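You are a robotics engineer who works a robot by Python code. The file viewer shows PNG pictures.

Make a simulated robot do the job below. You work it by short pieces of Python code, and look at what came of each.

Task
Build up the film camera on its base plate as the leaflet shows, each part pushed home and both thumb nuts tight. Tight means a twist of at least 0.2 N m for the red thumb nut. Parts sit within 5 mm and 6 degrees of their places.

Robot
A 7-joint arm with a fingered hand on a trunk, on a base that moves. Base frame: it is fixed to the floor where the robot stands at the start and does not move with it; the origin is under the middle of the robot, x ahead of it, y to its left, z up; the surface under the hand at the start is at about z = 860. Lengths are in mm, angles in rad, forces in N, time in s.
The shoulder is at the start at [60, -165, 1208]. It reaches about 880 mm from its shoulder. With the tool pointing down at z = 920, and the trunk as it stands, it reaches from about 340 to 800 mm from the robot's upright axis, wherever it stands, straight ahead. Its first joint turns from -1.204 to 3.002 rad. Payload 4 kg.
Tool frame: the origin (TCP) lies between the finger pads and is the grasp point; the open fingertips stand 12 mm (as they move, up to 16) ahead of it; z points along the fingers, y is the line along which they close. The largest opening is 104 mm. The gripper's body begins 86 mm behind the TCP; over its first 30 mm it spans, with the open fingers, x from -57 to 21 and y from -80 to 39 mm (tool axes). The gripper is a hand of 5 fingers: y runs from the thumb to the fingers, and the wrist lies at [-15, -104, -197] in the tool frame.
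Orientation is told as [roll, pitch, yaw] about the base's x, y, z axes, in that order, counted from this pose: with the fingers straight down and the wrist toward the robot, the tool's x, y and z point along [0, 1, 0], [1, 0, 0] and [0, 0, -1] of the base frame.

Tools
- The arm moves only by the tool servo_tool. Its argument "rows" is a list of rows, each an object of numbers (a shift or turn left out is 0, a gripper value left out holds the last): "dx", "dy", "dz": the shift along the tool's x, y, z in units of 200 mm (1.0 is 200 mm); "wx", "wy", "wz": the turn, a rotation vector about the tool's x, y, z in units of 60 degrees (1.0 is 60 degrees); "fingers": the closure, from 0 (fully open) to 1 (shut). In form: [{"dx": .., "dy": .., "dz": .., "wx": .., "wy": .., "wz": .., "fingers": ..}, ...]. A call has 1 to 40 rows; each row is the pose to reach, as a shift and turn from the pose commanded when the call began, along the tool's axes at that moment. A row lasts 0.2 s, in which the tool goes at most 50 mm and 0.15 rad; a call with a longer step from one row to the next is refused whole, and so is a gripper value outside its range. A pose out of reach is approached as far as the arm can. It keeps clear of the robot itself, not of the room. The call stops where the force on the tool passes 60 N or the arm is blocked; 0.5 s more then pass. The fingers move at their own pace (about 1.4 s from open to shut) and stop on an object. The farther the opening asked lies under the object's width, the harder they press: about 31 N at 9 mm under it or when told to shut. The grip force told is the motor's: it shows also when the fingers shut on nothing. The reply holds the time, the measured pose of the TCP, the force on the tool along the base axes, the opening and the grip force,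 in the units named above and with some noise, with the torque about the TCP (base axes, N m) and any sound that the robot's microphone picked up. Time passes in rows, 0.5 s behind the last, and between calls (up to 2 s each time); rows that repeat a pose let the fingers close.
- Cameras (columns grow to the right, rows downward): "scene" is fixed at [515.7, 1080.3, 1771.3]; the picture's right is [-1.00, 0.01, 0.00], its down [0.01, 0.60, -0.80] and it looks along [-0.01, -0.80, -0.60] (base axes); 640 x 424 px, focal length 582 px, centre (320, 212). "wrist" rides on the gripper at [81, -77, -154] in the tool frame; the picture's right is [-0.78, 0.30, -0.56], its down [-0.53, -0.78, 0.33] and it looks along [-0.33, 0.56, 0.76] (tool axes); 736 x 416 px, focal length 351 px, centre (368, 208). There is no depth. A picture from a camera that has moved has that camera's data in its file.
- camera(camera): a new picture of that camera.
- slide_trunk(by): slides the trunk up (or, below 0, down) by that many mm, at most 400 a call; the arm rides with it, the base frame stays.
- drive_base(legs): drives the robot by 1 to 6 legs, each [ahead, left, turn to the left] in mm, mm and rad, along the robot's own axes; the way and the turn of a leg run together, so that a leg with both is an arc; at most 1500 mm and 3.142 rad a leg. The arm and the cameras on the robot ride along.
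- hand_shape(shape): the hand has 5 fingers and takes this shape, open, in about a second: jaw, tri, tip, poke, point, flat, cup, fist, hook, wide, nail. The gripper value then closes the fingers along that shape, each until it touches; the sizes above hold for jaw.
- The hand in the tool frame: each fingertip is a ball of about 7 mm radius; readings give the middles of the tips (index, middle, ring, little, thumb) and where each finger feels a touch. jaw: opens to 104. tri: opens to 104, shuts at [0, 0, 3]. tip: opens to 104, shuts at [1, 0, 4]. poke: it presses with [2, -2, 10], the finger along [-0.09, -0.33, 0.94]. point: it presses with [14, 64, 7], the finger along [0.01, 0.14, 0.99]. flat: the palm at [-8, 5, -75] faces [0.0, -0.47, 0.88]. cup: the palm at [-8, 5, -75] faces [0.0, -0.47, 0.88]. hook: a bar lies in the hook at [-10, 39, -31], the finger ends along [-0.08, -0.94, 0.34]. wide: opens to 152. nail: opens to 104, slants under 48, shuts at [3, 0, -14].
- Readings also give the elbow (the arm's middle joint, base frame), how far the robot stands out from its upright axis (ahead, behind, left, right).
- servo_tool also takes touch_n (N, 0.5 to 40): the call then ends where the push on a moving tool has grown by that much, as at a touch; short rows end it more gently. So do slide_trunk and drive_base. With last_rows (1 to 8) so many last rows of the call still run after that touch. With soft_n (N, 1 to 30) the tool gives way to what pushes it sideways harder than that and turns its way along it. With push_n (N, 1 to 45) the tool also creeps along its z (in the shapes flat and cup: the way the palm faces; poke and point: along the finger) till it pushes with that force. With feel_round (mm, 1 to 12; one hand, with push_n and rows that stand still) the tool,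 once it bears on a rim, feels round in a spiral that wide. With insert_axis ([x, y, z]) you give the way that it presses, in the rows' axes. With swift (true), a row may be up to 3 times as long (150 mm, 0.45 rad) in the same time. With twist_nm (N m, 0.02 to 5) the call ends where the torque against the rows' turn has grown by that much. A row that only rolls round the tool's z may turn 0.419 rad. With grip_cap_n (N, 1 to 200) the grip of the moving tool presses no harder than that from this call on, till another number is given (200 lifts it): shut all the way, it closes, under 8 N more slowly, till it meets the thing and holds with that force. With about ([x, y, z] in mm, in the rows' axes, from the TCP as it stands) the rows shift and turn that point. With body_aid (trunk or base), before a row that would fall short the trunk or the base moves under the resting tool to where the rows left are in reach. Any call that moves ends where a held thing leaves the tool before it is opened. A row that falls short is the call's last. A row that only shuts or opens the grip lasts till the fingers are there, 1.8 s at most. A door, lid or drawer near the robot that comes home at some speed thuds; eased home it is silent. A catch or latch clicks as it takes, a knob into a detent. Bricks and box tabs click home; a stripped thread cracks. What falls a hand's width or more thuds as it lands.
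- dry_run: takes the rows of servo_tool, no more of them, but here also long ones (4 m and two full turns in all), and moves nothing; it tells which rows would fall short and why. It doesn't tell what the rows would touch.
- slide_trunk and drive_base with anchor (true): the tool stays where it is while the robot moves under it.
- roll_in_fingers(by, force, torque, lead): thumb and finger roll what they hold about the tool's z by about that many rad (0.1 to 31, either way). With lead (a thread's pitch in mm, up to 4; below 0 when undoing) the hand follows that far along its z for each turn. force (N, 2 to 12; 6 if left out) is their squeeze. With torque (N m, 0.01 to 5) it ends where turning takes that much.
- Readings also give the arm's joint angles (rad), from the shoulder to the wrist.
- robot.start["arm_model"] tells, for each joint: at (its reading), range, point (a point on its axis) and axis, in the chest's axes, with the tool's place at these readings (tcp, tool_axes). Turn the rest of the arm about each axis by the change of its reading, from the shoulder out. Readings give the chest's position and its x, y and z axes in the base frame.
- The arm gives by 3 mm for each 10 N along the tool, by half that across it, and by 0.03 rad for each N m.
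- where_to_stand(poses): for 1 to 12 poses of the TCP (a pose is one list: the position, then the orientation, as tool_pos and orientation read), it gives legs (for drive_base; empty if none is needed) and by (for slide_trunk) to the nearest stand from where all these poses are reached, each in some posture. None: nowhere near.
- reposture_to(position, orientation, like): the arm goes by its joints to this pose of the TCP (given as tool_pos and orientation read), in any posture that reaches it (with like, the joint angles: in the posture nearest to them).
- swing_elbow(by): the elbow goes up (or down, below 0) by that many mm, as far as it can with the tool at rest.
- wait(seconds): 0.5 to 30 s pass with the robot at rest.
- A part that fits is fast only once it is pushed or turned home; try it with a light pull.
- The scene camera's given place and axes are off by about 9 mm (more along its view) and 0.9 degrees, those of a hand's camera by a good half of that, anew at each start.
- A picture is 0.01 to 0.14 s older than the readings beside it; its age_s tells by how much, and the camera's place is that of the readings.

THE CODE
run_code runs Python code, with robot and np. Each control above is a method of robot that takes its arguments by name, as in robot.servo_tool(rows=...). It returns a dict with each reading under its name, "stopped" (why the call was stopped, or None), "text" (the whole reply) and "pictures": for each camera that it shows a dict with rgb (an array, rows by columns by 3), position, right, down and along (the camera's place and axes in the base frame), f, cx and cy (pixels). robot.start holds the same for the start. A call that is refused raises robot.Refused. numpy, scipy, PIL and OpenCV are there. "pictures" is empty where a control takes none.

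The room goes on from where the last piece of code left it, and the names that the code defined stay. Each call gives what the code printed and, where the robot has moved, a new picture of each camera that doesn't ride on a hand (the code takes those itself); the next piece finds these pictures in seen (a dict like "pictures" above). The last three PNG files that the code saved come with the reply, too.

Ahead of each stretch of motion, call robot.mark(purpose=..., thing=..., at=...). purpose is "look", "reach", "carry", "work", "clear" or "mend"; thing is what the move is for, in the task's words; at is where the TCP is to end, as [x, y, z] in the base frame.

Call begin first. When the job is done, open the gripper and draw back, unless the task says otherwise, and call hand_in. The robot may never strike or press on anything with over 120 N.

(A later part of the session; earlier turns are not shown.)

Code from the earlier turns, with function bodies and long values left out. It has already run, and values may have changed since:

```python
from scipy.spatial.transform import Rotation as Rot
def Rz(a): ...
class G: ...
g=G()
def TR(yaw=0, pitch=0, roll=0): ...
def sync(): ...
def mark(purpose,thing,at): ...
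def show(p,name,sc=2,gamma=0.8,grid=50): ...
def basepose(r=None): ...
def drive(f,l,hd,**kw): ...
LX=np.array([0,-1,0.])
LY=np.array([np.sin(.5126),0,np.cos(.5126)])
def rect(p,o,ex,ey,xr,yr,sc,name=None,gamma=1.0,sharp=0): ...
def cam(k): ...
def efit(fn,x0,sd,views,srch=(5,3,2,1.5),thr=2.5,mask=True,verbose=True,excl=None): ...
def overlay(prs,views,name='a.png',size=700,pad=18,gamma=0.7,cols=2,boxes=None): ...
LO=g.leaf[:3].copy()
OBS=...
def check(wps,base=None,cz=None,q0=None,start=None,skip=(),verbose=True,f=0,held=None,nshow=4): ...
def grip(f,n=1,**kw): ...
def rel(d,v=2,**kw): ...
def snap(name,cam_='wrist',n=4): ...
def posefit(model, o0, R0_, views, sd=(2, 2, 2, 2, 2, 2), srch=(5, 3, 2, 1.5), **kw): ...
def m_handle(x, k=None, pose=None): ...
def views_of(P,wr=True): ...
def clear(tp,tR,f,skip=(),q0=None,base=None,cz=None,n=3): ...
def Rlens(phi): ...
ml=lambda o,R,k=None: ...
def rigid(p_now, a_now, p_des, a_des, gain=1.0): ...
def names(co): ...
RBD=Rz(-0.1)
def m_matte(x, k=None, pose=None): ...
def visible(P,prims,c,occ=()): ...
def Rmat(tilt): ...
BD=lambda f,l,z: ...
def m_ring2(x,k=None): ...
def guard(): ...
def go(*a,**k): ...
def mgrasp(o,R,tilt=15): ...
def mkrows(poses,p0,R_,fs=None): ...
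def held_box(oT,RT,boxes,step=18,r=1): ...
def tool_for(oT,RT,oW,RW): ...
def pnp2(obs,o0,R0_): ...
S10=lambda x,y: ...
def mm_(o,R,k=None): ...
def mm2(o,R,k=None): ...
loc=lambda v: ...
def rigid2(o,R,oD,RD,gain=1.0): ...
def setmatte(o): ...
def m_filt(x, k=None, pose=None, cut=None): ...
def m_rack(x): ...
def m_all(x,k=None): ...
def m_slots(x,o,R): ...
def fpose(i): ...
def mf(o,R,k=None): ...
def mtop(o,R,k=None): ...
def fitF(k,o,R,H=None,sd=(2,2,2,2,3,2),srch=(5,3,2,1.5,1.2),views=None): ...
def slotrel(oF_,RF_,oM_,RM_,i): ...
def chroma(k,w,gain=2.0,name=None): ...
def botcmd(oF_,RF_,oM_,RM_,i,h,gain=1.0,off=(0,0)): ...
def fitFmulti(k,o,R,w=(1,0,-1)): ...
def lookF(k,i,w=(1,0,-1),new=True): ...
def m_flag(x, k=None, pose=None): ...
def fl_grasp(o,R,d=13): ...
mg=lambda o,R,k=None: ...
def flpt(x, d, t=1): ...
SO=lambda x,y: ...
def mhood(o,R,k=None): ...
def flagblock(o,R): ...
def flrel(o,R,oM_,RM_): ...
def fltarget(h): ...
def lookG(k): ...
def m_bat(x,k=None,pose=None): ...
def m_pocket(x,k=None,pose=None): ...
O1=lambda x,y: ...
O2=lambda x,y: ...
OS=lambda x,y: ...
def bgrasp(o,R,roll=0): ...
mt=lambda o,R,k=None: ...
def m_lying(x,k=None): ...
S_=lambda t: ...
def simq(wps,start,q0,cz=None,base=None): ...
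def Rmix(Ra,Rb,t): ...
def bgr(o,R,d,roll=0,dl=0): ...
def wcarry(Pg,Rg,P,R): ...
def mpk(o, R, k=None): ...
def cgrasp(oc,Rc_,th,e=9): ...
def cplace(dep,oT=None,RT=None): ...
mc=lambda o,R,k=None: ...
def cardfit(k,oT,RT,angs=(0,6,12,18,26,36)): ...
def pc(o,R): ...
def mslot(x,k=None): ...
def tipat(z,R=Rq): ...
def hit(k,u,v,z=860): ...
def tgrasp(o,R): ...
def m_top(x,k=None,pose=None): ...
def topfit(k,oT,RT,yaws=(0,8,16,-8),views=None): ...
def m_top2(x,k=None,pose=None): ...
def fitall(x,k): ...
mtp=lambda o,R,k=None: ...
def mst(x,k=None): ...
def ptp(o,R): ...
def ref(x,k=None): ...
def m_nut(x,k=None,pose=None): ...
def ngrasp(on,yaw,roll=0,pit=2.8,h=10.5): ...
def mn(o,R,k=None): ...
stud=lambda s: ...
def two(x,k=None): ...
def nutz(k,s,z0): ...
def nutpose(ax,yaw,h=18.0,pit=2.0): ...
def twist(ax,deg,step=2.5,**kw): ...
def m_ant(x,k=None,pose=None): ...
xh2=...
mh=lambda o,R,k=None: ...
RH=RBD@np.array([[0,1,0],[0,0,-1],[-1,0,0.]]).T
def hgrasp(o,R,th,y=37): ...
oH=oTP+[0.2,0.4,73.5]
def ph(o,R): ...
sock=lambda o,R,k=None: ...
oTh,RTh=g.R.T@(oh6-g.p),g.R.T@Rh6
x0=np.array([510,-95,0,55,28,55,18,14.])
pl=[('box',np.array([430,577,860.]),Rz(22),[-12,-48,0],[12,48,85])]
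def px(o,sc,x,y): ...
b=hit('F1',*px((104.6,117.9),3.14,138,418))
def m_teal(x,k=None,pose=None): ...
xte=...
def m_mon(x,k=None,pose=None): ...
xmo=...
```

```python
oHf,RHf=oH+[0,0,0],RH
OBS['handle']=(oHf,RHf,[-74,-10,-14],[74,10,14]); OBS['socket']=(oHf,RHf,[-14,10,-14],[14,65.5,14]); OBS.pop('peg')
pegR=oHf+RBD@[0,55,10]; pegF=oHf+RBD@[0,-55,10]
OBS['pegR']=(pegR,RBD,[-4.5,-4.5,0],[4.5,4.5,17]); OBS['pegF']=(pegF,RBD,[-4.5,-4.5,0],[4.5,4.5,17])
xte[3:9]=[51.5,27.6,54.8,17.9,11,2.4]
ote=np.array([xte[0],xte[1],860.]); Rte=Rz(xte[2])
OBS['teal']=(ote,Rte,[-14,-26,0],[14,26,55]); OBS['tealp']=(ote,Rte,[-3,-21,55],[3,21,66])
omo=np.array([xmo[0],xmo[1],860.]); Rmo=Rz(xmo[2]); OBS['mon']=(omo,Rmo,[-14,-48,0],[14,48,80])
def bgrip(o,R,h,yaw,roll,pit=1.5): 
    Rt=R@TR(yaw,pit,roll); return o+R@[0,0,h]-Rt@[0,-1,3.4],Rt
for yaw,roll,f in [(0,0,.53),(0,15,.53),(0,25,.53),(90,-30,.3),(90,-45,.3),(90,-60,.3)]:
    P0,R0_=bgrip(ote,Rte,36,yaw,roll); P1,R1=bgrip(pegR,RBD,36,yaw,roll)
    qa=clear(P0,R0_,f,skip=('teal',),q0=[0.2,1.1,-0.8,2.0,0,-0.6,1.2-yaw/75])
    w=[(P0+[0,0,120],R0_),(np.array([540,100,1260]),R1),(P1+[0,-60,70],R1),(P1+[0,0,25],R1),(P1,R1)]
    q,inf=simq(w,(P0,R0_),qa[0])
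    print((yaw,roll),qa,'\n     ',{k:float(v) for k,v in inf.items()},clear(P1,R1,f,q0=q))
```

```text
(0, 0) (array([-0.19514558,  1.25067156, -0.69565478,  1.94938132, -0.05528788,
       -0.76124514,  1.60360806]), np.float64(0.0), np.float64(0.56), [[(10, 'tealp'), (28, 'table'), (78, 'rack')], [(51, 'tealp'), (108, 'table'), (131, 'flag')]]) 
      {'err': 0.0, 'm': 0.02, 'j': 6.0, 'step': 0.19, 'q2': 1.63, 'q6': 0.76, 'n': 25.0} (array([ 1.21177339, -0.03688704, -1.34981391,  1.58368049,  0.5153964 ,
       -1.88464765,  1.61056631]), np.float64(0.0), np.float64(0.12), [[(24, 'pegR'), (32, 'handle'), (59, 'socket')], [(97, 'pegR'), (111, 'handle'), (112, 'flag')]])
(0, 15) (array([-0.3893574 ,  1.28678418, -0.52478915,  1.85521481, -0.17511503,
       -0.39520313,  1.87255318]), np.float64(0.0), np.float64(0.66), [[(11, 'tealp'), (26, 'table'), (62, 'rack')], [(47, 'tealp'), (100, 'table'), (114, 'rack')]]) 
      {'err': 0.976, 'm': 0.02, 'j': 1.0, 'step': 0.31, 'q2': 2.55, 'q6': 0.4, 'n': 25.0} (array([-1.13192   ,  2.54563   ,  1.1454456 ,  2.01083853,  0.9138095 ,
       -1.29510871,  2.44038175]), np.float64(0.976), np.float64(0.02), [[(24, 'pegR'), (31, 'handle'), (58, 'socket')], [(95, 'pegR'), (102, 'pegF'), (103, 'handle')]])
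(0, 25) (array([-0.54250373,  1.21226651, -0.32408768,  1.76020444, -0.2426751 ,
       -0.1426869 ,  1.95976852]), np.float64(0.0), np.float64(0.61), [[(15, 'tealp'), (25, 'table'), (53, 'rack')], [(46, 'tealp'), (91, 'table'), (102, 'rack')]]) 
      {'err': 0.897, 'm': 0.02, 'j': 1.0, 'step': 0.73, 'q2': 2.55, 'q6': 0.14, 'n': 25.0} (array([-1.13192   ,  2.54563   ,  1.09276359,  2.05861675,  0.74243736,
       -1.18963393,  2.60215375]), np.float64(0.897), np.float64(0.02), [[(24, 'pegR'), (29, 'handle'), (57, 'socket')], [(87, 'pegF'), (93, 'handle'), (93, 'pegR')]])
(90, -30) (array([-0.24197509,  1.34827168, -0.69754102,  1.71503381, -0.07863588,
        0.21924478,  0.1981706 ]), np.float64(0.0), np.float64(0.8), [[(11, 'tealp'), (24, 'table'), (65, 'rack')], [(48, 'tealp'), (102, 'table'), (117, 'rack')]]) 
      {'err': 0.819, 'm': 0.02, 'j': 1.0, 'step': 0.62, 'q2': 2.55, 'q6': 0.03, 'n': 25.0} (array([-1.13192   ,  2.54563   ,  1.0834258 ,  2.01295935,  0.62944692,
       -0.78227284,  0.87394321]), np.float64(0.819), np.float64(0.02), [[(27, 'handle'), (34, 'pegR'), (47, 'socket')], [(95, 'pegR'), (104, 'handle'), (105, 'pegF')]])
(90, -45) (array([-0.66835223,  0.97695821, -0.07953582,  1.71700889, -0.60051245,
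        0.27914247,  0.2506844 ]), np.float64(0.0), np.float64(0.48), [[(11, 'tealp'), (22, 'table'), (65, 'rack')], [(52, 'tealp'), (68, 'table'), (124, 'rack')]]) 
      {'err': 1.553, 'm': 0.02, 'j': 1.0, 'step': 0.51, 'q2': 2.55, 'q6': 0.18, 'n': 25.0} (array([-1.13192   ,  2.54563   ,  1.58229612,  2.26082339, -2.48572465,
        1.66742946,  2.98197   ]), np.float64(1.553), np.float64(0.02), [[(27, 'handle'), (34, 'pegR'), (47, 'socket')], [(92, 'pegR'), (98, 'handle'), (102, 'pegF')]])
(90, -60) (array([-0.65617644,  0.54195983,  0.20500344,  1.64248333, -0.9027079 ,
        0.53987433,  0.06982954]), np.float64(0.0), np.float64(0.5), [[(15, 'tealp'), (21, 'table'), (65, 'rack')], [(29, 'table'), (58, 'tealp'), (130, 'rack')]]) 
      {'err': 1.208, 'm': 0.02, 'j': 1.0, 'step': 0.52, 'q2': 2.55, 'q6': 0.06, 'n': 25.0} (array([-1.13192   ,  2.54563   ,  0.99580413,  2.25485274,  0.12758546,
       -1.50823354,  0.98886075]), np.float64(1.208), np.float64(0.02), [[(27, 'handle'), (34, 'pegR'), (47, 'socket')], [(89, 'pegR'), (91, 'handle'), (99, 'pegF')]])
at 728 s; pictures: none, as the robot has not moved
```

```python
zt=g.cR[:,2]; Pret=g.cp-zt*75+[0,0,8]
qret,_=simq([(Pret,g.cR)],(g.cp,g.cR),g.q); b0=basepose()
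def ride(p,R,b0,b1):
    Rr=Rz(b1[2]-b0[2]); return np.r_[b1[:2],0]+Rr@(p-np.r_[b0[:2],0]),Rr@R
for b1 in ([20,280,15],[0,300,15],[0,300,5],[20,260,25],[-20,330,10],[40,300,10]):
  b1=np.array(b1,float)
  for rollm in (0,12):
    st=ride(Pret,g.cR,b0,b1); out=[]
    Pm,Rm=bgrip(omo,Rmo,60,0,rollm); Pm1,Rm1=bgrip(pegF,RBD,60,0,rollm)
    q,i1=simq([(Pm+[-10,0,90],Rm),(Pm,Rm)],st,qret,None,b1)
    q,i2=simq([(Pm+[-15,0,170],Rm),(Pm1+[-60,90,45],Rmix(Rm,Rm1,.7)),(Pm1+[0,0,28],Rm1),(Pm1,Rm1)],(Pm,Rm),q,None,b1); qm=q
    P0,R0_=bgrip(ote,Rte,36,0,rollm); P1,R1=bgrip(pegR,RBD,36,0,rollm)
    q,i3=simq([(Pm1+[0,0,45],Rm1),(np.array([560,120,1190]),R0_),(P0+[20,0,110],R0_),(P0,R0_)],(Pm1,Rm1),q,None,b1); qt=q
    q,i4=simq([(P0+[30,0,130],R0_),(np.array([610,130,1190]),R1),(np.array([600,400,1235]),R1),(P1+[0,0,28],R1),(P1,R1)],(P0,R0_),q,None,b1)
    print(b1,rollm,[(float(i['err']),float(i['m']),i['j'],float(i['step']),float(i['q2'])) for i in (i1,i2,i3,i4)]); print('      ',qm.round(2),qt.round(2),q.round(2))
```

```text
[ 20. 280.  15.] 0 [(0.0, 0.45, 6, 0.09, 0.22), (0.0, 0.02, 6, 0.19, 0.65), (0.0, 0.05, 6, 0.17, 1.74), (0.0, 0.04, 6, 0.19, 1.73)]
       [ 0.98  0.65 -1.01  2.19  0.56 -1.9   1.35] [ 0.21  1.47 -1.2   1.63 -0.22 -0.34  1.98] [ 0.99  0.31 -1.09  1.93  0.39 -1.94  1.36]
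[ 20. 280.  15.] 12 [(0.0, 0.45, 4, 0.09, 0.22), (0.0, 0.03, 6, 0.09, 0.55), (0.0, 0.08, 6, 0.14, 0.92), (0.0, 0.13, 6, 0.15, 0.96)]
       [ 0.63  0.55 -0.59  2.25  0.42 -1.84  1.15] [-0.43  0.63  0.46  1.51  1.1  -0.76 -0.23] [ 0.74  0.3  -0.84  2.03  0.24 -1.83  1.25]
[  0. 300.  15.] 0 [(0.0, 0.45, 4, 0.09, 0.22), (0.0, 0.02, 6, 0.19, 0.65), (0.0, 0.06, 6, 0.22, 1.76), (0.0, 0.06, 6, 0.19, 1.73)]
       [ 0.88  0.65 -0.86  2.16  0.51 -1.89  1.21] [-0.    1.43 -0.9   1.53 -0.01 -0.25  1.73] [ 0.92  0.33 -0.98  1.93  0.33 -1.92  1.24]
[  0. 300.  15.] 12 [(0.0, 0.45, 4, 0.09, 0.26), (0.0, 0.11, 6, 0.09, 0.67), (0.0, 0.19, 6, 0.2, 1.2), (0.0, 0.21, 6, 0.22, 1.26)]
       [ 0.68  0.67 -0.63  2.22  0.52 -1.73  1.18] [-0.44  0.83  0.29  1.4   1.29 -0.6  -0.2 ] [ 0.81  0.41 -0.87  2.02  0.35 -1.75  1.3 ]
[  0. 300.   5.] 0 [(0.0, 0.38, 2, 0.09, 0.22), (0.0, 0.02, 6, 0.13, 0.4), (0.0, 0.05, 6, 0.11, 1.19), (0.0, 0.09, 6, 0.11, 1.2)]
       [ 0.89  0.4  -0.88  2.05  0.41 -1.89  1.07] [-0.12  1.   -0.26  1.5   0.76 -0.54  0.36] [ 0.9   0.11 -1.    1.81  0.24 -1.88  1.12]
[  0. 300.   5.] 12 [(0.0, 0.45, 4, 0.09, 0.22), (0.0, 0.12, 6, 0.09, 0.43), (0.0, 0.17, 6, 0.11, 1.01), (0.0, 0.23, 6, 0.1, 1.03)]
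       [ 0.73  0.43 -0.71  2.11  0.44 -1.75  1.06] [-0.14  0.84  0.01  1.37  1.2  -0.65 -0.17] [ 0.8   0.18 -0.9   1.91  0.27 -1.74  1.17]
[ 20. 260.  25.] 0 [(0.0, 0.44, 6, 0.09, 0.22), (0.0, 0.02, 6, 0.26, 0.84), (0.0, 0.06, 6, 0.19, 1.89), (0.0, 0.03, 6, 0.22, 1.88)]
       [ 1.01  0.84 -1.03  2.25  0.64 -1.9   1.49] [ 0.86  1.58 -2.07  1.68 -0.57 -0.46  2.54] [ 1.01  0.48 -1.09  1.99  0.45 -1.96  1.48]
[ 20. 260.  25.] 12 [(0.0, 0.45, 4, 0.09, 0.31), (0.0, 0.02, 6, 0.09, 0.7), (0.0, 0.07, 6, 0.17, 0.97), (0.0, 0.1, 6, 0.17, 1.06)]
       [ 0.55  0.7  -0.5   2.32  0.45 -1.85  1.26] [-0.57  0.48  0.7   1.56  1.09 -0.79 -0.27] [ 0.73  0.45 -0.79  2.09  0.28 -1.86  1.36]
[-20. 330.  10.] 0 [(0.0, 0.45, 4, 0.09, 0.22), (0.0, 0.02, 6, 0.09, 0.53), (0.0, 0.07, 6, 0.13, 1.07), (0.0, 0.09, 6, 0.12, 1.09)]
       [ 0.78  0.53 -0.7   2.09  0.42 -1.87  0.98] [-0.23  0.89  0.06  1.38  0.92 -0.6   0.02] [ 0.84  0.25 -0.87  1.88  0.24 -1.88  1.05]
[-20. 330.  10.] 12 [(0.0, 0.45, 4, 0.09, 0.26), (0.0, 0.21, 6, 0.09, 0.68), (0.0, 0.3, 6, 0.21, 1.53), (0.0, 0.29, 6, 0.16, 1.44)]
       [ 0.75  0.68 -0.69  2.13  0.59 -1.63  1.13] [-0.17  1.07 -0.2   1.23  1.64 -0.44 -0.3 ] [ 0.84  0.4  -0.89  1.96  0.4  -1.68  1.23]
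[ 40. 300.  10.] 0 [(0.0, 0.44, 6, 0.09, 0.22), (0.0, 0.02, 6, 0.28, 0.61), (0.0, 0.05, 6, 0.16, 1.69), (0.0, 0.04, 6, 0.19, 1.68)]
       [ 1.01  0.61 -1.06  2.23  0.58 -1.9   1.36] [ 0.16  1.43 -1.08  1.62 -0.09 -0.3   1.76] [ 1.02  0.28 -1.17  1.98  0.42 -1.94  1.4 ]
[ 40. 300.  10.] 12 [(0.0, 0.45, 4, 0.09, 0.22), (0.0, 0.02, 6, 0.09, 0.49), (0.0, 0.06, 6, 0.13, 0.83), (0.0, 0.1, 6, 0.13, 0.87)]
       [ 0.61  0.49 -0.61  2.29  0.41 -1.86  1.1 ] [-0.36  0.61  0.44  1.49  1.11 -0.82 -0.32] [ 0.71  0.24 -0.85  2.08  0.21 -1.85  1.2 ]
at 728 s; pictures: none, as the robot has not moved
```

```python
import inspect
import dis
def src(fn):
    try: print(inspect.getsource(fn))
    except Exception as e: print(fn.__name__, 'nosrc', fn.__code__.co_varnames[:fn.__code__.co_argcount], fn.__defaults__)
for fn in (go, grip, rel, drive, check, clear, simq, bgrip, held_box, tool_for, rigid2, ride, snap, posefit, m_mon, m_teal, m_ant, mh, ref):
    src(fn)
for k in ('mon','teal','tealp','handle','socket','pegR','pegF','ant1','ant2','can','cups','nutR','nutF','top'): print(k, OBS[k])
```

```text
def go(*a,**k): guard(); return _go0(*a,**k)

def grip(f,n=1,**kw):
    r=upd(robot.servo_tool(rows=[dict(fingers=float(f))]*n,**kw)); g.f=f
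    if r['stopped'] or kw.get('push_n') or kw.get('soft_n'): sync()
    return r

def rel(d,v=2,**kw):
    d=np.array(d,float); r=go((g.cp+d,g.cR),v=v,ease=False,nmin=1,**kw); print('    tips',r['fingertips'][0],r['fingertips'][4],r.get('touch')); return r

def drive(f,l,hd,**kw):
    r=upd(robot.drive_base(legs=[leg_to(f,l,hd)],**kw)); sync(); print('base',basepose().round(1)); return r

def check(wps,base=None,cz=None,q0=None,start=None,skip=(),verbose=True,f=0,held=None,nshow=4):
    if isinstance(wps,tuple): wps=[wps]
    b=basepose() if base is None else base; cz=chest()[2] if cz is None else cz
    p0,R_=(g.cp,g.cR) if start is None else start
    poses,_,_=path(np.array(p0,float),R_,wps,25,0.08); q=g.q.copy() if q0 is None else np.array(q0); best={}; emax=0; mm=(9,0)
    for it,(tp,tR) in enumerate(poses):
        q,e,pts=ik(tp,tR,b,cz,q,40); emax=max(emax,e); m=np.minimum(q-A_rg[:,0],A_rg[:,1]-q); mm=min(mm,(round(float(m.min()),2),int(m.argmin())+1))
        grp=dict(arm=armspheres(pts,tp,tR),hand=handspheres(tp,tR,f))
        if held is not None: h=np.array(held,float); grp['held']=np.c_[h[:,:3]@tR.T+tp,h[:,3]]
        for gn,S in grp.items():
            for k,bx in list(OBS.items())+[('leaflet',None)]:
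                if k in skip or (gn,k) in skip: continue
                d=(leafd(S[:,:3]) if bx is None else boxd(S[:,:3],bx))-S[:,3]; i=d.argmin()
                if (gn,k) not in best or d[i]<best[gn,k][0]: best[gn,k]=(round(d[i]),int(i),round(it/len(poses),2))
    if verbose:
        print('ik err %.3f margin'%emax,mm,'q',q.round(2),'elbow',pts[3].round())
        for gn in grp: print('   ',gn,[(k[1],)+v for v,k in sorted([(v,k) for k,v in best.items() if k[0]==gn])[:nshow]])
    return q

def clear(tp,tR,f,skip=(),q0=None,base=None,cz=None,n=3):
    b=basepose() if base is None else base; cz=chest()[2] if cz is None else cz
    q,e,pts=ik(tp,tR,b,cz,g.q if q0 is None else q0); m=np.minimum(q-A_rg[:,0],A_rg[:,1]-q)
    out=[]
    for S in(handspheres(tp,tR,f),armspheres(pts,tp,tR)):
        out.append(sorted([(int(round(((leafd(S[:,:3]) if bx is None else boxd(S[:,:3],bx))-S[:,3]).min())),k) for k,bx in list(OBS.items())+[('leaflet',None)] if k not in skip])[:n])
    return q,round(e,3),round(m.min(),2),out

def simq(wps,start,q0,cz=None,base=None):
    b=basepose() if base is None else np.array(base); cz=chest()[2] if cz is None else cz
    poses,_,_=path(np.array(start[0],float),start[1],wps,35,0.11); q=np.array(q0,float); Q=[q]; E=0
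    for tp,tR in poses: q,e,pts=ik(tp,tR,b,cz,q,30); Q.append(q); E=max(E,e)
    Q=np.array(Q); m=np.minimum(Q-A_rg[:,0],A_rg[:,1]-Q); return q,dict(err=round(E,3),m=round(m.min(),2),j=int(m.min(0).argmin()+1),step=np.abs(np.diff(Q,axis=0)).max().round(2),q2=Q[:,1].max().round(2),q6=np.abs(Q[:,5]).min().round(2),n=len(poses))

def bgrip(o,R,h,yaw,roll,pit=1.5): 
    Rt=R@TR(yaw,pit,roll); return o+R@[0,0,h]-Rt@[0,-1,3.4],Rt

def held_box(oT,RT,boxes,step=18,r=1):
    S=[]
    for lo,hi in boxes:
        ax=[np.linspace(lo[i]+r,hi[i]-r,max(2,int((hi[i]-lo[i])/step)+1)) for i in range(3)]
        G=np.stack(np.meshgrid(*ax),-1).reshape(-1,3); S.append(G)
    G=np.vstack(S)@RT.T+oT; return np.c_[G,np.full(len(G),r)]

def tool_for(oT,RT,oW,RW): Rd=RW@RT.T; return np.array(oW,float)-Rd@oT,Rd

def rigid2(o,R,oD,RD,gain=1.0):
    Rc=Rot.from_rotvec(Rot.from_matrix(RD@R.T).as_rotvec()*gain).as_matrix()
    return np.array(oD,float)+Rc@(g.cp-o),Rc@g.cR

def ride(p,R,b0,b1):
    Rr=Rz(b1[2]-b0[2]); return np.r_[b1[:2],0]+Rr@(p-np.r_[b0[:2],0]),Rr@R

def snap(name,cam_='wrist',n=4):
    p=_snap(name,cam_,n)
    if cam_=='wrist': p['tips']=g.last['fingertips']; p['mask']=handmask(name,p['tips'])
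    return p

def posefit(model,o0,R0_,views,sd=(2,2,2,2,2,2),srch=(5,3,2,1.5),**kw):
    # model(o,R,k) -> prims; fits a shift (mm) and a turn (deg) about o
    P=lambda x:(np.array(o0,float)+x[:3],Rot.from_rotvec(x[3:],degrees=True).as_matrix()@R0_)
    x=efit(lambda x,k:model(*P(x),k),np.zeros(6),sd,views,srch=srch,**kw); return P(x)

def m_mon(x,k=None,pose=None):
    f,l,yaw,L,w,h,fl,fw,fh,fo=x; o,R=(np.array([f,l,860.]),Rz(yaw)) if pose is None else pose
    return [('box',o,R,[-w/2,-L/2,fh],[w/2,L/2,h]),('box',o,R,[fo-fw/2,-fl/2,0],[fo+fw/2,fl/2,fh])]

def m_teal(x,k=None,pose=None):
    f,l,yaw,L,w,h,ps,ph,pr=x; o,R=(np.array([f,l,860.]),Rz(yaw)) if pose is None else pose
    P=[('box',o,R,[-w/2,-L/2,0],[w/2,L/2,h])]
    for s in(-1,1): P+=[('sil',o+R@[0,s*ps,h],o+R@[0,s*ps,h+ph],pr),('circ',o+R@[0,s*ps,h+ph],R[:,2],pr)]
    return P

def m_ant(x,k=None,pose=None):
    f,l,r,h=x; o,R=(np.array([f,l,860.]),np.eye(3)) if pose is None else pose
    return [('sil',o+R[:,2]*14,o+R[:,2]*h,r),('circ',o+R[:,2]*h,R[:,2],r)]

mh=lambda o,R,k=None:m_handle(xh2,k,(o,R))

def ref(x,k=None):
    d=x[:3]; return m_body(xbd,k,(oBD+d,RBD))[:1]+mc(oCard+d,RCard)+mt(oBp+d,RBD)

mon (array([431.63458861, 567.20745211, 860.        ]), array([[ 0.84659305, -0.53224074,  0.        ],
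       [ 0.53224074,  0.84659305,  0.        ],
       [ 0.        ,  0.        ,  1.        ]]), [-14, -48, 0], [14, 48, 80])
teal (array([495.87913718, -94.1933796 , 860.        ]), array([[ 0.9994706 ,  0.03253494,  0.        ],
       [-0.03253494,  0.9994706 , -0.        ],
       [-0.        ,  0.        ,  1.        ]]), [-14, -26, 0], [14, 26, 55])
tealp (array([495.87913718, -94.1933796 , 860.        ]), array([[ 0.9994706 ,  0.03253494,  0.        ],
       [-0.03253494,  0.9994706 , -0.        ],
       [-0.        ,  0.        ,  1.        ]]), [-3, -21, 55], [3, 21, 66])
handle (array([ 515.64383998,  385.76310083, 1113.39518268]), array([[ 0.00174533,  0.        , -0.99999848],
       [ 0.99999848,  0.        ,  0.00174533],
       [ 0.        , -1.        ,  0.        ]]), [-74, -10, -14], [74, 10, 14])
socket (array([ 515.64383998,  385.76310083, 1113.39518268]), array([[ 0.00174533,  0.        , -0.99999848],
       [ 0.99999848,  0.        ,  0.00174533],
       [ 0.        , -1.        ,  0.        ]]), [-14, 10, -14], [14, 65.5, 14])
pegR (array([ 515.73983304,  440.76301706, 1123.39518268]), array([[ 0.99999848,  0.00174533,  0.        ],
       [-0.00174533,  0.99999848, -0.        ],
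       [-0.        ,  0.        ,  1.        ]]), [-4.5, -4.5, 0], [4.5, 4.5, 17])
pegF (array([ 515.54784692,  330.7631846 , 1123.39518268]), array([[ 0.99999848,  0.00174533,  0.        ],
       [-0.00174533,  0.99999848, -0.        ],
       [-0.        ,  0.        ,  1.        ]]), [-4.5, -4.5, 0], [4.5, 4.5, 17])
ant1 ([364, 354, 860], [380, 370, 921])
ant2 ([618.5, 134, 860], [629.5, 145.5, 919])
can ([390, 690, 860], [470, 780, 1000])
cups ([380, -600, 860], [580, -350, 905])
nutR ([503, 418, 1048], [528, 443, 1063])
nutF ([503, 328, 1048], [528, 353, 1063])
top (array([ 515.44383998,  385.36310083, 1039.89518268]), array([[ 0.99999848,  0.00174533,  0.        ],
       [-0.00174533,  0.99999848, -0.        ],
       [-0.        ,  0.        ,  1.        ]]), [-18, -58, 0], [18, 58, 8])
at 728 s; pictures: none, as the robot has not moved
```

```python
print(g.F, g.last['opening'] if 'opening' in g.last else g.last.keys())
check([(Pret,g.cR)],f=0.64,skip=('socket',))
mark('clear','handle',Pret)
r=grip(0.64,n=1)
print(r['text'][:700])
```

```text
[-0.67626962  1.88484997 14.3       ] 21.3
ik err 0.000 margin (0.45, 4) q [ 1.01  0.22 -1.93  2.06 -0.46 -1.53  0.3 ] elbow [ 446.   20. 1227.]
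    arm [('flag', 40, 11, 0.0), ('card', 41, 22, 0.0), ('body', 53, 22, 0.0), ('handle', 55, 22, 0.0)]
    hand [('nutR', -1, 0, 0.0), ('nutF', 2, 52, 0.0), ('card', 3, 1, 0.2), ('top', 7, 0, 0.0)]
t 731.0 p [ 514.6  387.2 1076. ] rpy [-72.9   0.3  91. ] F [-0.5  0.1  0.2] T [0.01 0.02 0.03] open 37.9 grip 0.1 | stop: None
    mean force: [0.31, 0.46, 0.15] | joints allow a turn about the tool's z of: [2.269, -2.618] | stops so far: 1
t: 731.0
tool_pos: [623.9, 159.7, 1076.0]
orientation: [-1.272, 0.005, 1.193]
force: [-0.4, 0.3, 0.2]
mean force: [0.31, 0.46, 0.15]
ft_torque: [0.02, 0.01, 0.03]
opening: 37.9
grasp_force: 0.1
shape: tri
fingertips: [[8.5, 26.6, 4.0], [-8.9, 25.9, 4.2], [-24.9, -5.7, -57.0], [-36.6, -7.6, -63.7], [-0.8, -27.0, 3.5]]
joint angles: [1.063, 0.286, -1.916, 1.904, -0.456, -1.316, 0.379]
elbow: [420.3, -174.1, 1237.6]
joints allow a turn about the tool's z of: [2.269, -2.618]
trunk travel left (down, up): [-903.0, 7.0]
robot x, y, heading: [111.6, 108.4, -0.135]
stands out: [525.0, 240.0, 240.0, 310.0]
chest position: [113.6, 110.0, 1409.4]
chest axes: [[0.9911, -0.1332, -0.0023], [0.1332, 0.9911
at 731 s; pictures: scene
```

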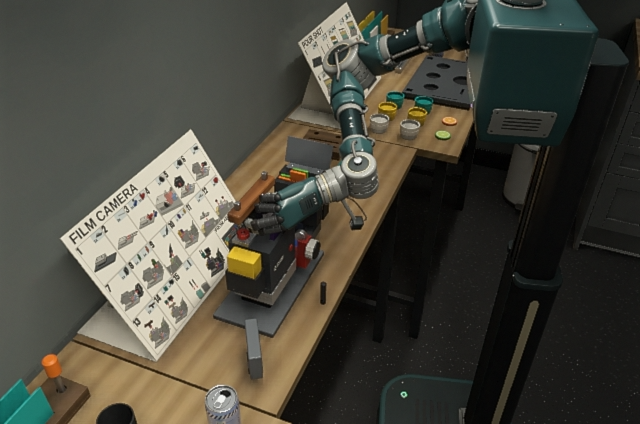

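```python
sync()
Pret=g.cp-80*g.cR[:,2]+[0,0,1]
check([(Pret,g.cR)],f=0.64,skip=('socket',))
mark('clear','handle',Pret)
go([(g.cp-25*g.cR[:,2]+[0,0,0.5],g.cR),(Pret,g.cR)],v=16)
snap('H9'); snap('H9s','scene')
show('H9')
```

```text
ik err 0.000 margin (0.46, 4) q [ 1.    0.21 -1.93  2.06 -0.48 -1.54  0.29] elbow [ 444.   24. 1224.]
    arm [('flag', 42, 11, 0.0), ('card', 45, 22, 0.0), ('handle', 56, 22, 0.0), ('body', 59, 22, 0.0)]
    hand [('nutR', 0, 0, 0.0), ('handle', 6, 14, 0.0), ('card', 7, 1, 0.2), ('nutF', 8, 52, 0.0)]
t 732.9 p [ 437.2  384.4 1093.5] rpy [-72.5   1.   91.2] F [ 0.4 -0.6  0.6] T [-0.01 -0.02 -0.01] open 37.9 grip 0.0 | stop: None
    joints allow a turn about the tool's z of: [2.094, -2.443] | stops so far: 1
Traceback (most recent call last):
  File "code321", line 7, in <module>
    show('H9')
    ~~~~^^^^^^
TypeError: show() missing 1 required positional argument: 'name'
at 733 s; pictures: scene
```

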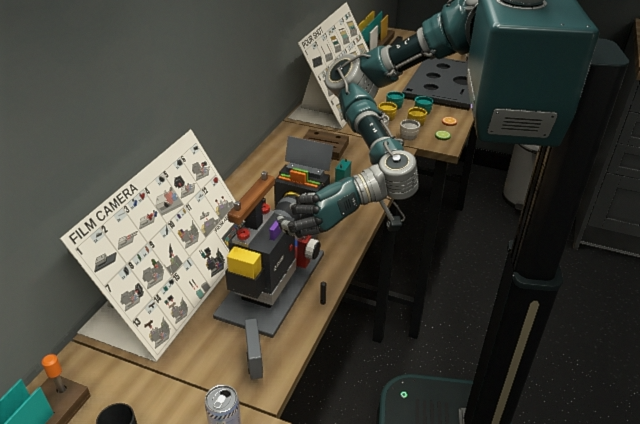

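```python
sync(); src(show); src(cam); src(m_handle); print(xh2)
print(views_of if 0 else '')
from PIL import Image
Image.fromarray(cam('H9')['rgb']).resize((1472,832),Image.LANCZOS).save('a.png')
overlay(mh(oH,RH),['H9','H9s'],'b.png',size=700)
```

```text
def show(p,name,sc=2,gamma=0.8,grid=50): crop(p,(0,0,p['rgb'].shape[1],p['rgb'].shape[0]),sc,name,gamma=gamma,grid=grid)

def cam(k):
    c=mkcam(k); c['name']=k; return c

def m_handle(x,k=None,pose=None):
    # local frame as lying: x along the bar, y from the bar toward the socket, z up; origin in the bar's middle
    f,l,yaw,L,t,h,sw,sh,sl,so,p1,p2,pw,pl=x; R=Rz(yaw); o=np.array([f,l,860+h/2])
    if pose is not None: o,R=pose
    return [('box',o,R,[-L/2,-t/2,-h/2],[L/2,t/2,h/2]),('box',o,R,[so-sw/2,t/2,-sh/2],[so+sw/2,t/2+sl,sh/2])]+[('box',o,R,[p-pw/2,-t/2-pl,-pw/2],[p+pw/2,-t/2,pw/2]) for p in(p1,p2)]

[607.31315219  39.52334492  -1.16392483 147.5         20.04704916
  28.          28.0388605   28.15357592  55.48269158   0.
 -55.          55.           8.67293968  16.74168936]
at 733 s; pictures: a.png, b.png
```

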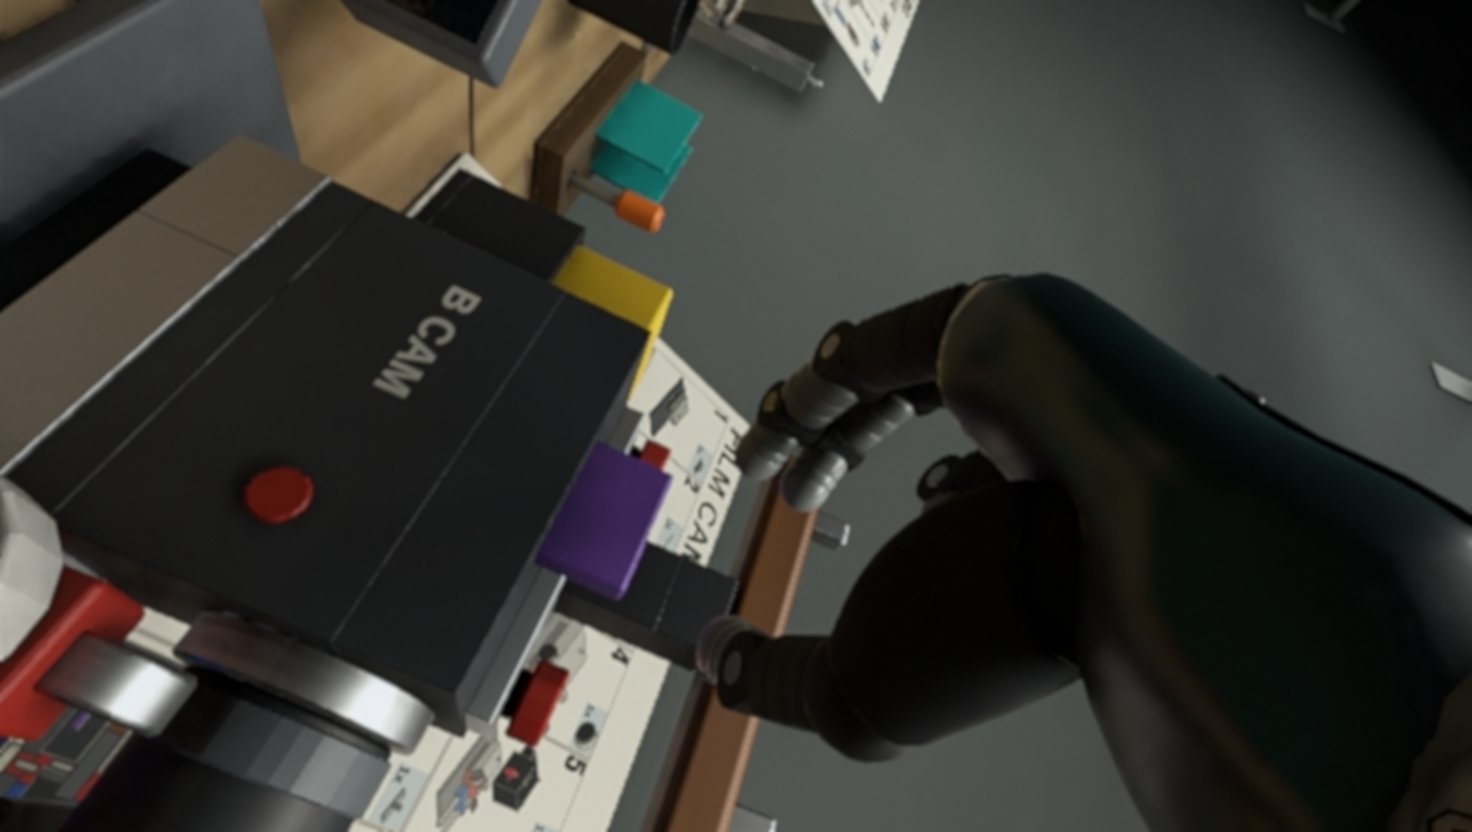

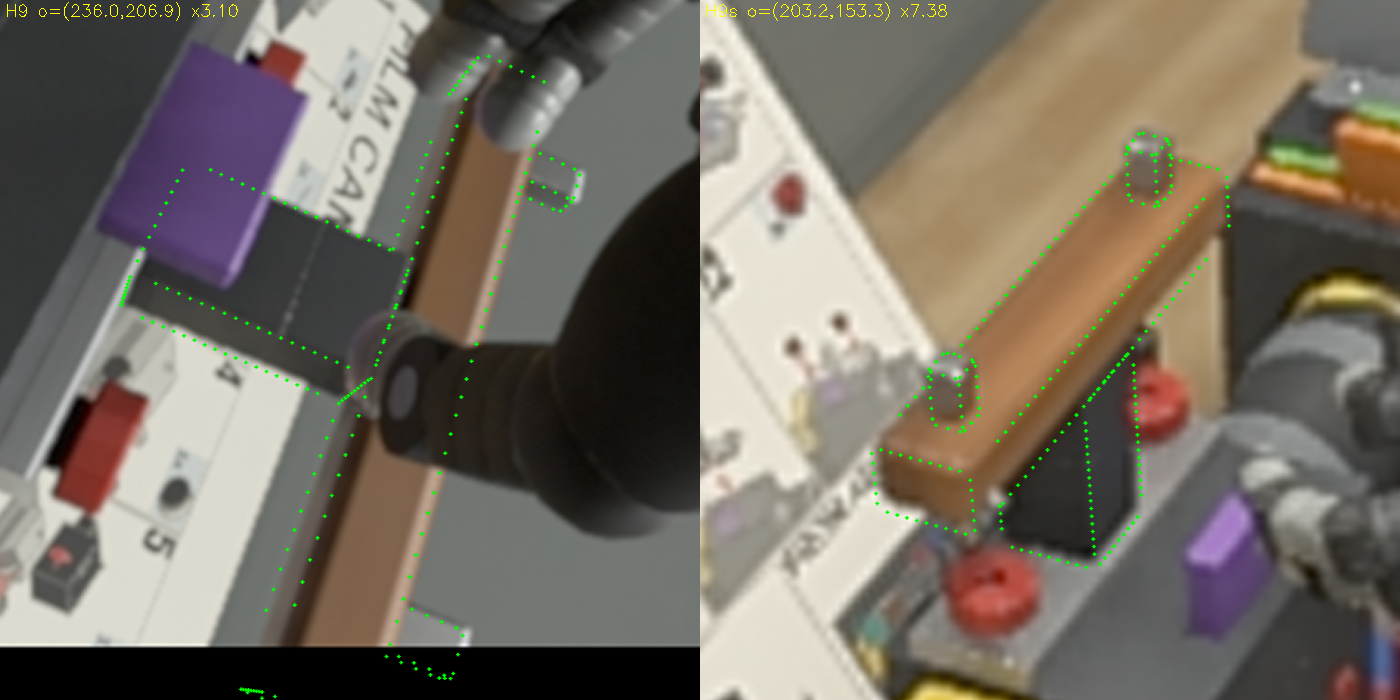

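```python
for V in (['H9s'],['H9'],['H9','H9s']):
    o_,R__=None,None
    oo,RR=posefit(mh,oH,RH,V,sd=(1.5,1.5,1.5,0.7,0.7,0.7),verbose=False)
    print(V,(oo-oH).round(2),Rot.from_matrix(RR@RH.T).as_rotvec(degrees=True).round(2), 'ref',efit(ref,np.zeros(3),[2,2,2],V,verbose=False).round(2))
```

```text
['H9s'] [ 0.79 -1.38  0.24] [-0.04 -1.07 -0.22] ref [ 1.02 -1.11 -0.97]
['H9'] [1.04 1.15 0.78] [ 0.25 -1.01  0.63] ref [-0.62  1.03 -0.19]
['H9', 'H9s'] [0.07 0.65 0.8 ] [ 0.11 -1.   -0.08] ref [-0.25  1.04 -0.22]
at 733 s; pictures: none, as the robot has not moved
```

```python
o_=LO.copy()
ims=[]
for k in ('L1','L2'):
    ims.append(rect(cam(k),LO,LX,LY,(0,260),(0,100),5.5,gamma=0.9,sharp=1.0))
Image.fromarray(np.vstack(ims)).save('a.png')
```

```text
at 733 s; pictures: a.png
```

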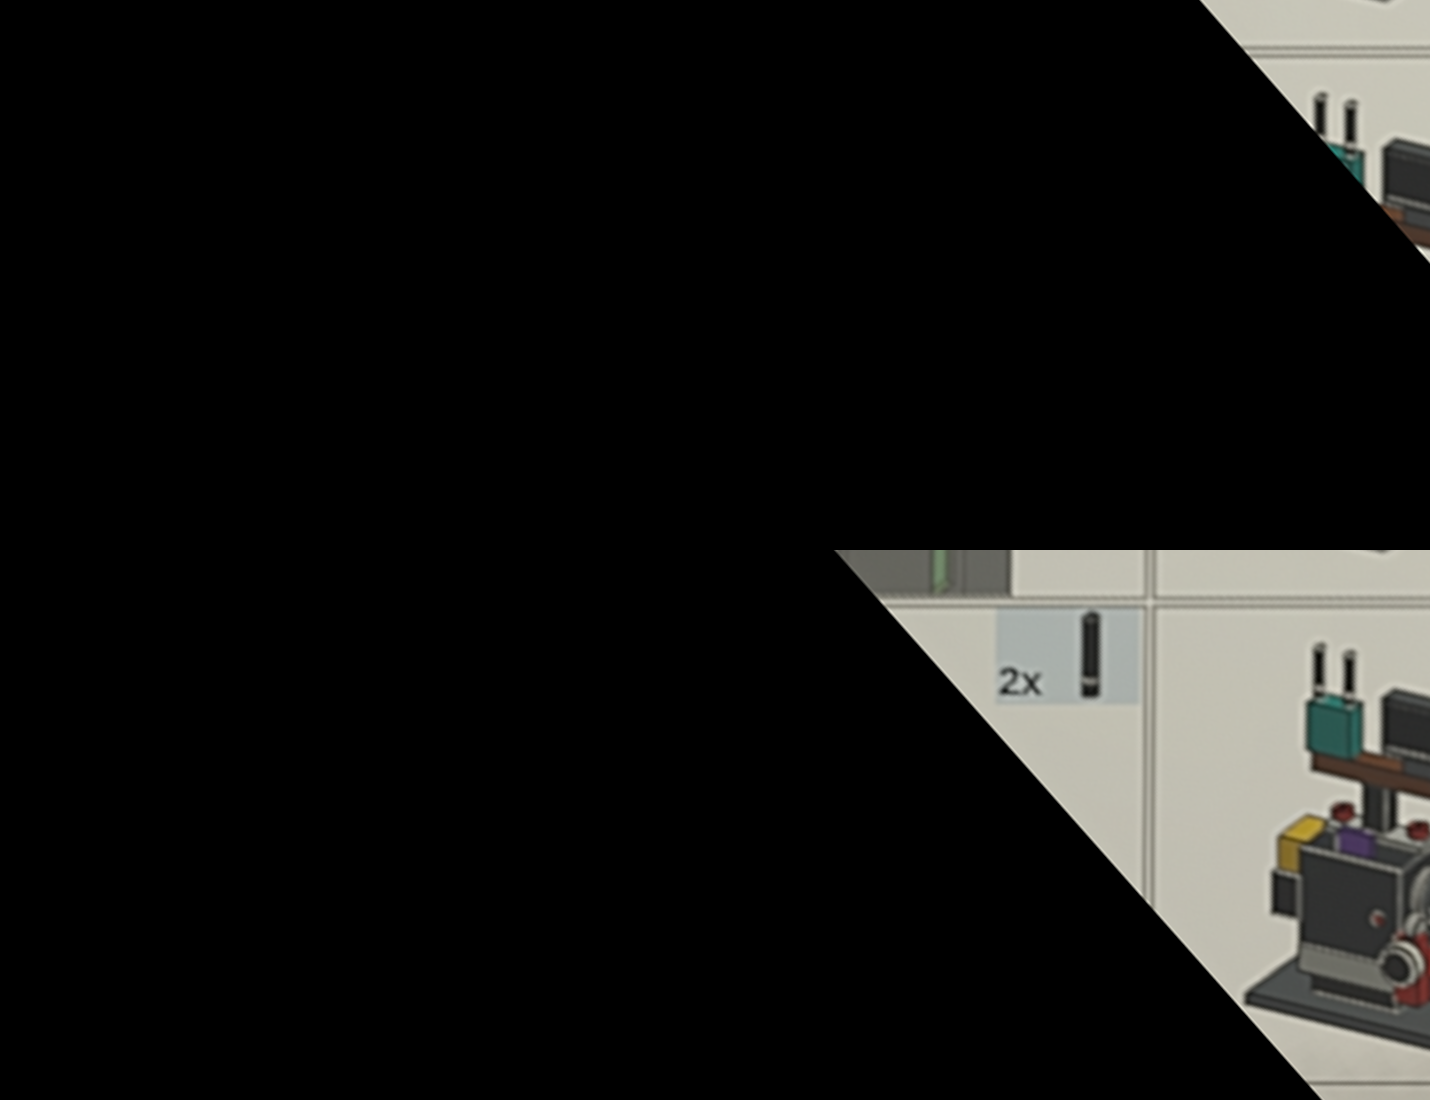

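```python
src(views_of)
for xx in (110,180,280):
    print(xx,views_of(LO+LX*xx+LY*50))
```

```text
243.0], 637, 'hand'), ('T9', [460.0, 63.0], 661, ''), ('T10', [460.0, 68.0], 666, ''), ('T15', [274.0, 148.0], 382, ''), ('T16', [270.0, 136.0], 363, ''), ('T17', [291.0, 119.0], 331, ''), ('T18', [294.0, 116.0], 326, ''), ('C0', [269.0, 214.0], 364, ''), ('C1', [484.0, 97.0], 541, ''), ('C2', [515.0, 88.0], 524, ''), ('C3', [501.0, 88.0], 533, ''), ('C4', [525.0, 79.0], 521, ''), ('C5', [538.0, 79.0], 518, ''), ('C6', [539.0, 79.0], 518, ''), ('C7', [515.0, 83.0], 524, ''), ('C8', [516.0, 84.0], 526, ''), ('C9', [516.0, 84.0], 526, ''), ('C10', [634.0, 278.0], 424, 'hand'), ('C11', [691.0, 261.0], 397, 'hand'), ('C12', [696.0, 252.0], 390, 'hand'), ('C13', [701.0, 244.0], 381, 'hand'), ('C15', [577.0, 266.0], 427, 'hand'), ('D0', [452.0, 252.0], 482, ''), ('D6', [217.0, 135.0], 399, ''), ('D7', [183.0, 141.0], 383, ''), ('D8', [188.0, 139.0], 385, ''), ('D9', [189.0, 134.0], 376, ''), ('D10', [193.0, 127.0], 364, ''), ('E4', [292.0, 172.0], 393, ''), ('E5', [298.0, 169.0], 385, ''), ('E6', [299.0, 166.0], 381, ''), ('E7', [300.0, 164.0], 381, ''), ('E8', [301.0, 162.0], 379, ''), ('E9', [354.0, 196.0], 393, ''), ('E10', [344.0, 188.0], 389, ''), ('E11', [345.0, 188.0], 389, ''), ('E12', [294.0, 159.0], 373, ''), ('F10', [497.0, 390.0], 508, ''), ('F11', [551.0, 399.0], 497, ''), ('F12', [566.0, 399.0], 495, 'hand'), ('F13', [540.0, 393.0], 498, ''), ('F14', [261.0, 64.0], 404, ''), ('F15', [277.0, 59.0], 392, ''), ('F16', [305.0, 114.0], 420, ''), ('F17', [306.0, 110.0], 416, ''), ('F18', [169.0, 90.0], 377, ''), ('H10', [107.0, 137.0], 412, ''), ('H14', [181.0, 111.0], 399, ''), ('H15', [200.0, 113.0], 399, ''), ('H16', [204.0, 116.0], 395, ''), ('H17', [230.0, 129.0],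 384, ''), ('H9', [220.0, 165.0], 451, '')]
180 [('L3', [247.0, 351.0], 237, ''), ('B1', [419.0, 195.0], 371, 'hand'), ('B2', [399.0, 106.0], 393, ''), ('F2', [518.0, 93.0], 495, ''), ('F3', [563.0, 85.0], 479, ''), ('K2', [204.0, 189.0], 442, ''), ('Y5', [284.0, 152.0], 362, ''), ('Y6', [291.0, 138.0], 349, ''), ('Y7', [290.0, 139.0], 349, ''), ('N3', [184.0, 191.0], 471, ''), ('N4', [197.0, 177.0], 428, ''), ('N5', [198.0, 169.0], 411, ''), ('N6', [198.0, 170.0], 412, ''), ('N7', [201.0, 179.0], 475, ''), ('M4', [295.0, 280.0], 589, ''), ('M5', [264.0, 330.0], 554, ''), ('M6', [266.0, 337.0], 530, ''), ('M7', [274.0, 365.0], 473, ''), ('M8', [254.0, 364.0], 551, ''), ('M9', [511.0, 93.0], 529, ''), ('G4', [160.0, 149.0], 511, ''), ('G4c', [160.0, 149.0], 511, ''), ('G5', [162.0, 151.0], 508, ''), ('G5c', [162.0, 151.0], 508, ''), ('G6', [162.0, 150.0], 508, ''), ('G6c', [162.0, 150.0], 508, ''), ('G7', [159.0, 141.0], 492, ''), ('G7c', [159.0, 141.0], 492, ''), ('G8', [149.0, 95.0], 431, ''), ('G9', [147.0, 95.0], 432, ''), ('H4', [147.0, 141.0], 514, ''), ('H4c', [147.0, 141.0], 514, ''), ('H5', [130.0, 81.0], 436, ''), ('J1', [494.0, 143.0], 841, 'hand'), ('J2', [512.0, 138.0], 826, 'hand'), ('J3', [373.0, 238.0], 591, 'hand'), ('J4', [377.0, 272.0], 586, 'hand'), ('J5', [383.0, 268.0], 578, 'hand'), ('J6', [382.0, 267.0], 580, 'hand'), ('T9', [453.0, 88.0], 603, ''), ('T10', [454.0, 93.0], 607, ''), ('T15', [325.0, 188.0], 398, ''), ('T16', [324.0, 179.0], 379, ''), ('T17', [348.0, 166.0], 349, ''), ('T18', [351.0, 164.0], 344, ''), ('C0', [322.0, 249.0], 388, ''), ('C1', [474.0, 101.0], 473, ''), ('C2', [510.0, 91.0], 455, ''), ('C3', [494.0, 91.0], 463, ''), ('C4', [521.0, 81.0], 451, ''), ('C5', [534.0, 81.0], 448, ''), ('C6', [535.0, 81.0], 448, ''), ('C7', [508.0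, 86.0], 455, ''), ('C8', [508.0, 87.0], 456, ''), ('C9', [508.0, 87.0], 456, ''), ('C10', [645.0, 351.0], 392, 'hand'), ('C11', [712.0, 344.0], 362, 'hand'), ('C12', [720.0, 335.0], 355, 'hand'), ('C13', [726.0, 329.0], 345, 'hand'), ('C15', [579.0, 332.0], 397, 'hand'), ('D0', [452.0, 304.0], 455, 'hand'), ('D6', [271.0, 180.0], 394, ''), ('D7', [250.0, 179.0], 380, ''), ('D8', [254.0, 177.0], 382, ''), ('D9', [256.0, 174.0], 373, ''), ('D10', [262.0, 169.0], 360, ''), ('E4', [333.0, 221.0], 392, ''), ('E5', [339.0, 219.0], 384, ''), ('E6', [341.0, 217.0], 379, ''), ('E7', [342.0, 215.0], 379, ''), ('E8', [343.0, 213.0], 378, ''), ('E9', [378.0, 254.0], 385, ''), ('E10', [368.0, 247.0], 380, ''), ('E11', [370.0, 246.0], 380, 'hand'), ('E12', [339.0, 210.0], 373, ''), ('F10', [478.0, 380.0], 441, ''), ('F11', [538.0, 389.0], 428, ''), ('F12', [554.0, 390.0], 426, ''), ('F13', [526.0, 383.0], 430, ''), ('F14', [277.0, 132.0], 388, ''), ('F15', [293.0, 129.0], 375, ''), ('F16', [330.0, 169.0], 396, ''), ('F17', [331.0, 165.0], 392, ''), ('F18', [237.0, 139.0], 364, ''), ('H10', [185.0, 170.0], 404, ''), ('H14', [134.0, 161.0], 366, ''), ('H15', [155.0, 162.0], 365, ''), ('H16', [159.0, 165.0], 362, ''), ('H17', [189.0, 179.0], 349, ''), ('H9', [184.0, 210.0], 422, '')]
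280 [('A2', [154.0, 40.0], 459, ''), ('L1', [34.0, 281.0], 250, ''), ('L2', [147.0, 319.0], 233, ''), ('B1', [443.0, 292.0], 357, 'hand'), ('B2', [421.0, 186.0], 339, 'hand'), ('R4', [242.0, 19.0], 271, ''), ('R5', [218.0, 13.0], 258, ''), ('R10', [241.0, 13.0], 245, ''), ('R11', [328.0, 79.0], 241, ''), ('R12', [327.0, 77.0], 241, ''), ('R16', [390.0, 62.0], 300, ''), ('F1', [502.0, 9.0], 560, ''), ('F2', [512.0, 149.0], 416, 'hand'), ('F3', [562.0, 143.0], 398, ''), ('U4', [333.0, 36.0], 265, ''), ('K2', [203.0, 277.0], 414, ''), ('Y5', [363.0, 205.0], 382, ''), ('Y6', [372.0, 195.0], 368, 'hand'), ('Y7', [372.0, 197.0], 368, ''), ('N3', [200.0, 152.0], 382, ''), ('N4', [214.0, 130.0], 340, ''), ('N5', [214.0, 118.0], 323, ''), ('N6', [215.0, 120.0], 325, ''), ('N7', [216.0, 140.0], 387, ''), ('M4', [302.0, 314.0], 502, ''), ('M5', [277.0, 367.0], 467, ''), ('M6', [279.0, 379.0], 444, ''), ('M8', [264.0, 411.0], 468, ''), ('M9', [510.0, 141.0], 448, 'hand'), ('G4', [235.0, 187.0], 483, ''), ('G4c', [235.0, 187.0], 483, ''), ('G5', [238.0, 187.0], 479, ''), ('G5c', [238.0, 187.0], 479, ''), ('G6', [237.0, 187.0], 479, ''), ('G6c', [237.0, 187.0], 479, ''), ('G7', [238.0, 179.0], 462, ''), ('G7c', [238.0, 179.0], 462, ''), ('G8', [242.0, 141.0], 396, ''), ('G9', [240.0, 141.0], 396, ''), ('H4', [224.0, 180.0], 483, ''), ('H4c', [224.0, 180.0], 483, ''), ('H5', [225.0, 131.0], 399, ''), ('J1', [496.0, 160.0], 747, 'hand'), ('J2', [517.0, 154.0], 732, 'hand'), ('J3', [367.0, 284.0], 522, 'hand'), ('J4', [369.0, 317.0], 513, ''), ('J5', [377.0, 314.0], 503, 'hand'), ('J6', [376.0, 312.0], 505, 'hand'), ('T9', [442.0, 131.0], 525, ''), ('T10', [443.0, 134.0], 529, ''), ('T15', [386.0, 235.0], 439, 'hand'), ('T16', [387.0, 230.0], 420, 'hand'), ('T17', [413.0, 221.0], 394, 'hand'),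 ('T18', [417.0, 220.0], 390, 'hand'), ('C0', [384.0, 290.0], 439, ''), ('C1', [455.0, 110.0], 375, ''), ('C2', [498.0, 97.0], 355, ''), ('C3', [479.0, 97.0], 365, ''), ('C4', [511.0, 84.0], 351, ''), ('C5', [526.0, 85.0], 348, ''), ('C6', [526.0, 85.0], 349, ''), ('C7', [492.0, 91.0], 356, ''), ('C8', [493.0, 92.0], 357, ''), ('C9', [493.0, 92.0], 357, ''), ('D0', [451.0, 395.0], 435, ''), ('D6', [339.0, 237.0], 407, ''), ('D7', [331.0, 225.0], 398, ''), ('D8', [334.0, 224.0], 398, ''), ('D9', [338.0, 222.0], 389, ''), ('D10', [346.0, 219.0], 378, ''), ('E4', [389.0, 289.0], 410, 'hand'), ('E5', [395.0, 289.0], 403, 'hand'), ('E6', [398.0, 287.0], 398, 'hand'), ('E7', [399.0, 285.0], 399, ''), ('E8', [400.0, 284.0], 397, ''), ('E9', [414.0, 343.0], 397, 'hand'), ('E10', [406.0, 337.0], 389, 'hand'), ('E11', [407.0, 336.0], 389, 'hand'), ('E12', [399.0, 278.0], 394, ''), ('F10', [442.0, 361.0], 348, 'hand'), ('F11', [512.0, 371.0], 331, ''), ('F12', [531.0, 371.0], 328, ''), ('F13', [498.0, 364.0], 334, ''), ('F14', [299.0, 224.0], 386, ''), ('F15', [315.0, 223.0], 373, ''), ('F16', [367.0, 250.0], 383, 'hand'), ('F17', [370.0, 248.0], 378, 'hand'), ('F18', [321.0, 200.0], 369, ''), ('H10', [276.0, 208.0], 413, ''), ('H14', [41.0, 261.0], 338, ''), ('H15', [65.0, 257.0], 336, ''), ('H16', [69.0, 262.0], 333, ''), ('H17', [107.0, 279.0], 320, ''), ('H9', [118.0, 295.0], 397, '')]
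at 733 s; pictures: none, as the robot has not moved
```

```python
a=rect(cam('L3'),LO,LX,LY,(70,330),(0,100),5.5,gamma=0.9,sharp=1.0)
b=rect(cam('L2'),LO,LX,LY,(167,427),(0,100),5.5,gamma=0.9,sharp=1.0)
Image.fromarray(np.vstack([a,b])).save('a.png')
vm=[v for v in views_of(omo+[0,0,50]) if v[3]=='' and v[2]<420]
print(vm)
```

```text
[('B1', [196.0, 60.0], 332, ''), ('U1', [187.0, 230.0], 196, ''), ('T15', [86.0, 319.0], 317, ''), ('T16', [63.0, 317.0], 296, ''), ('T17', [71.0, 319.0], 255, ''), ('T18', [70.0, 320.0], 248, ''), ('E4', [51.0, 256.0], 332, ''), ('E5', [52.0, 254.0], 322, ''), ('E6', [50.0, 250.0], 316, ''), ('E7', [52.0, 248.0], 317, ''), ('E8', [52.0, 246.0], 315, ''), ('E9', [127.0, 194.0], 324, ''), ('E10', [109.0, 183.0], 327, ''), ('E11', [112.0, 183.0], 326, ''), ('E12', [41.0, 260.0], 310, ''), ('F16', [63.0, 86.0], 372, ''), ('F17', [60.0, 80.0], 368, '')]
at 733 s; pictures: a.png
```

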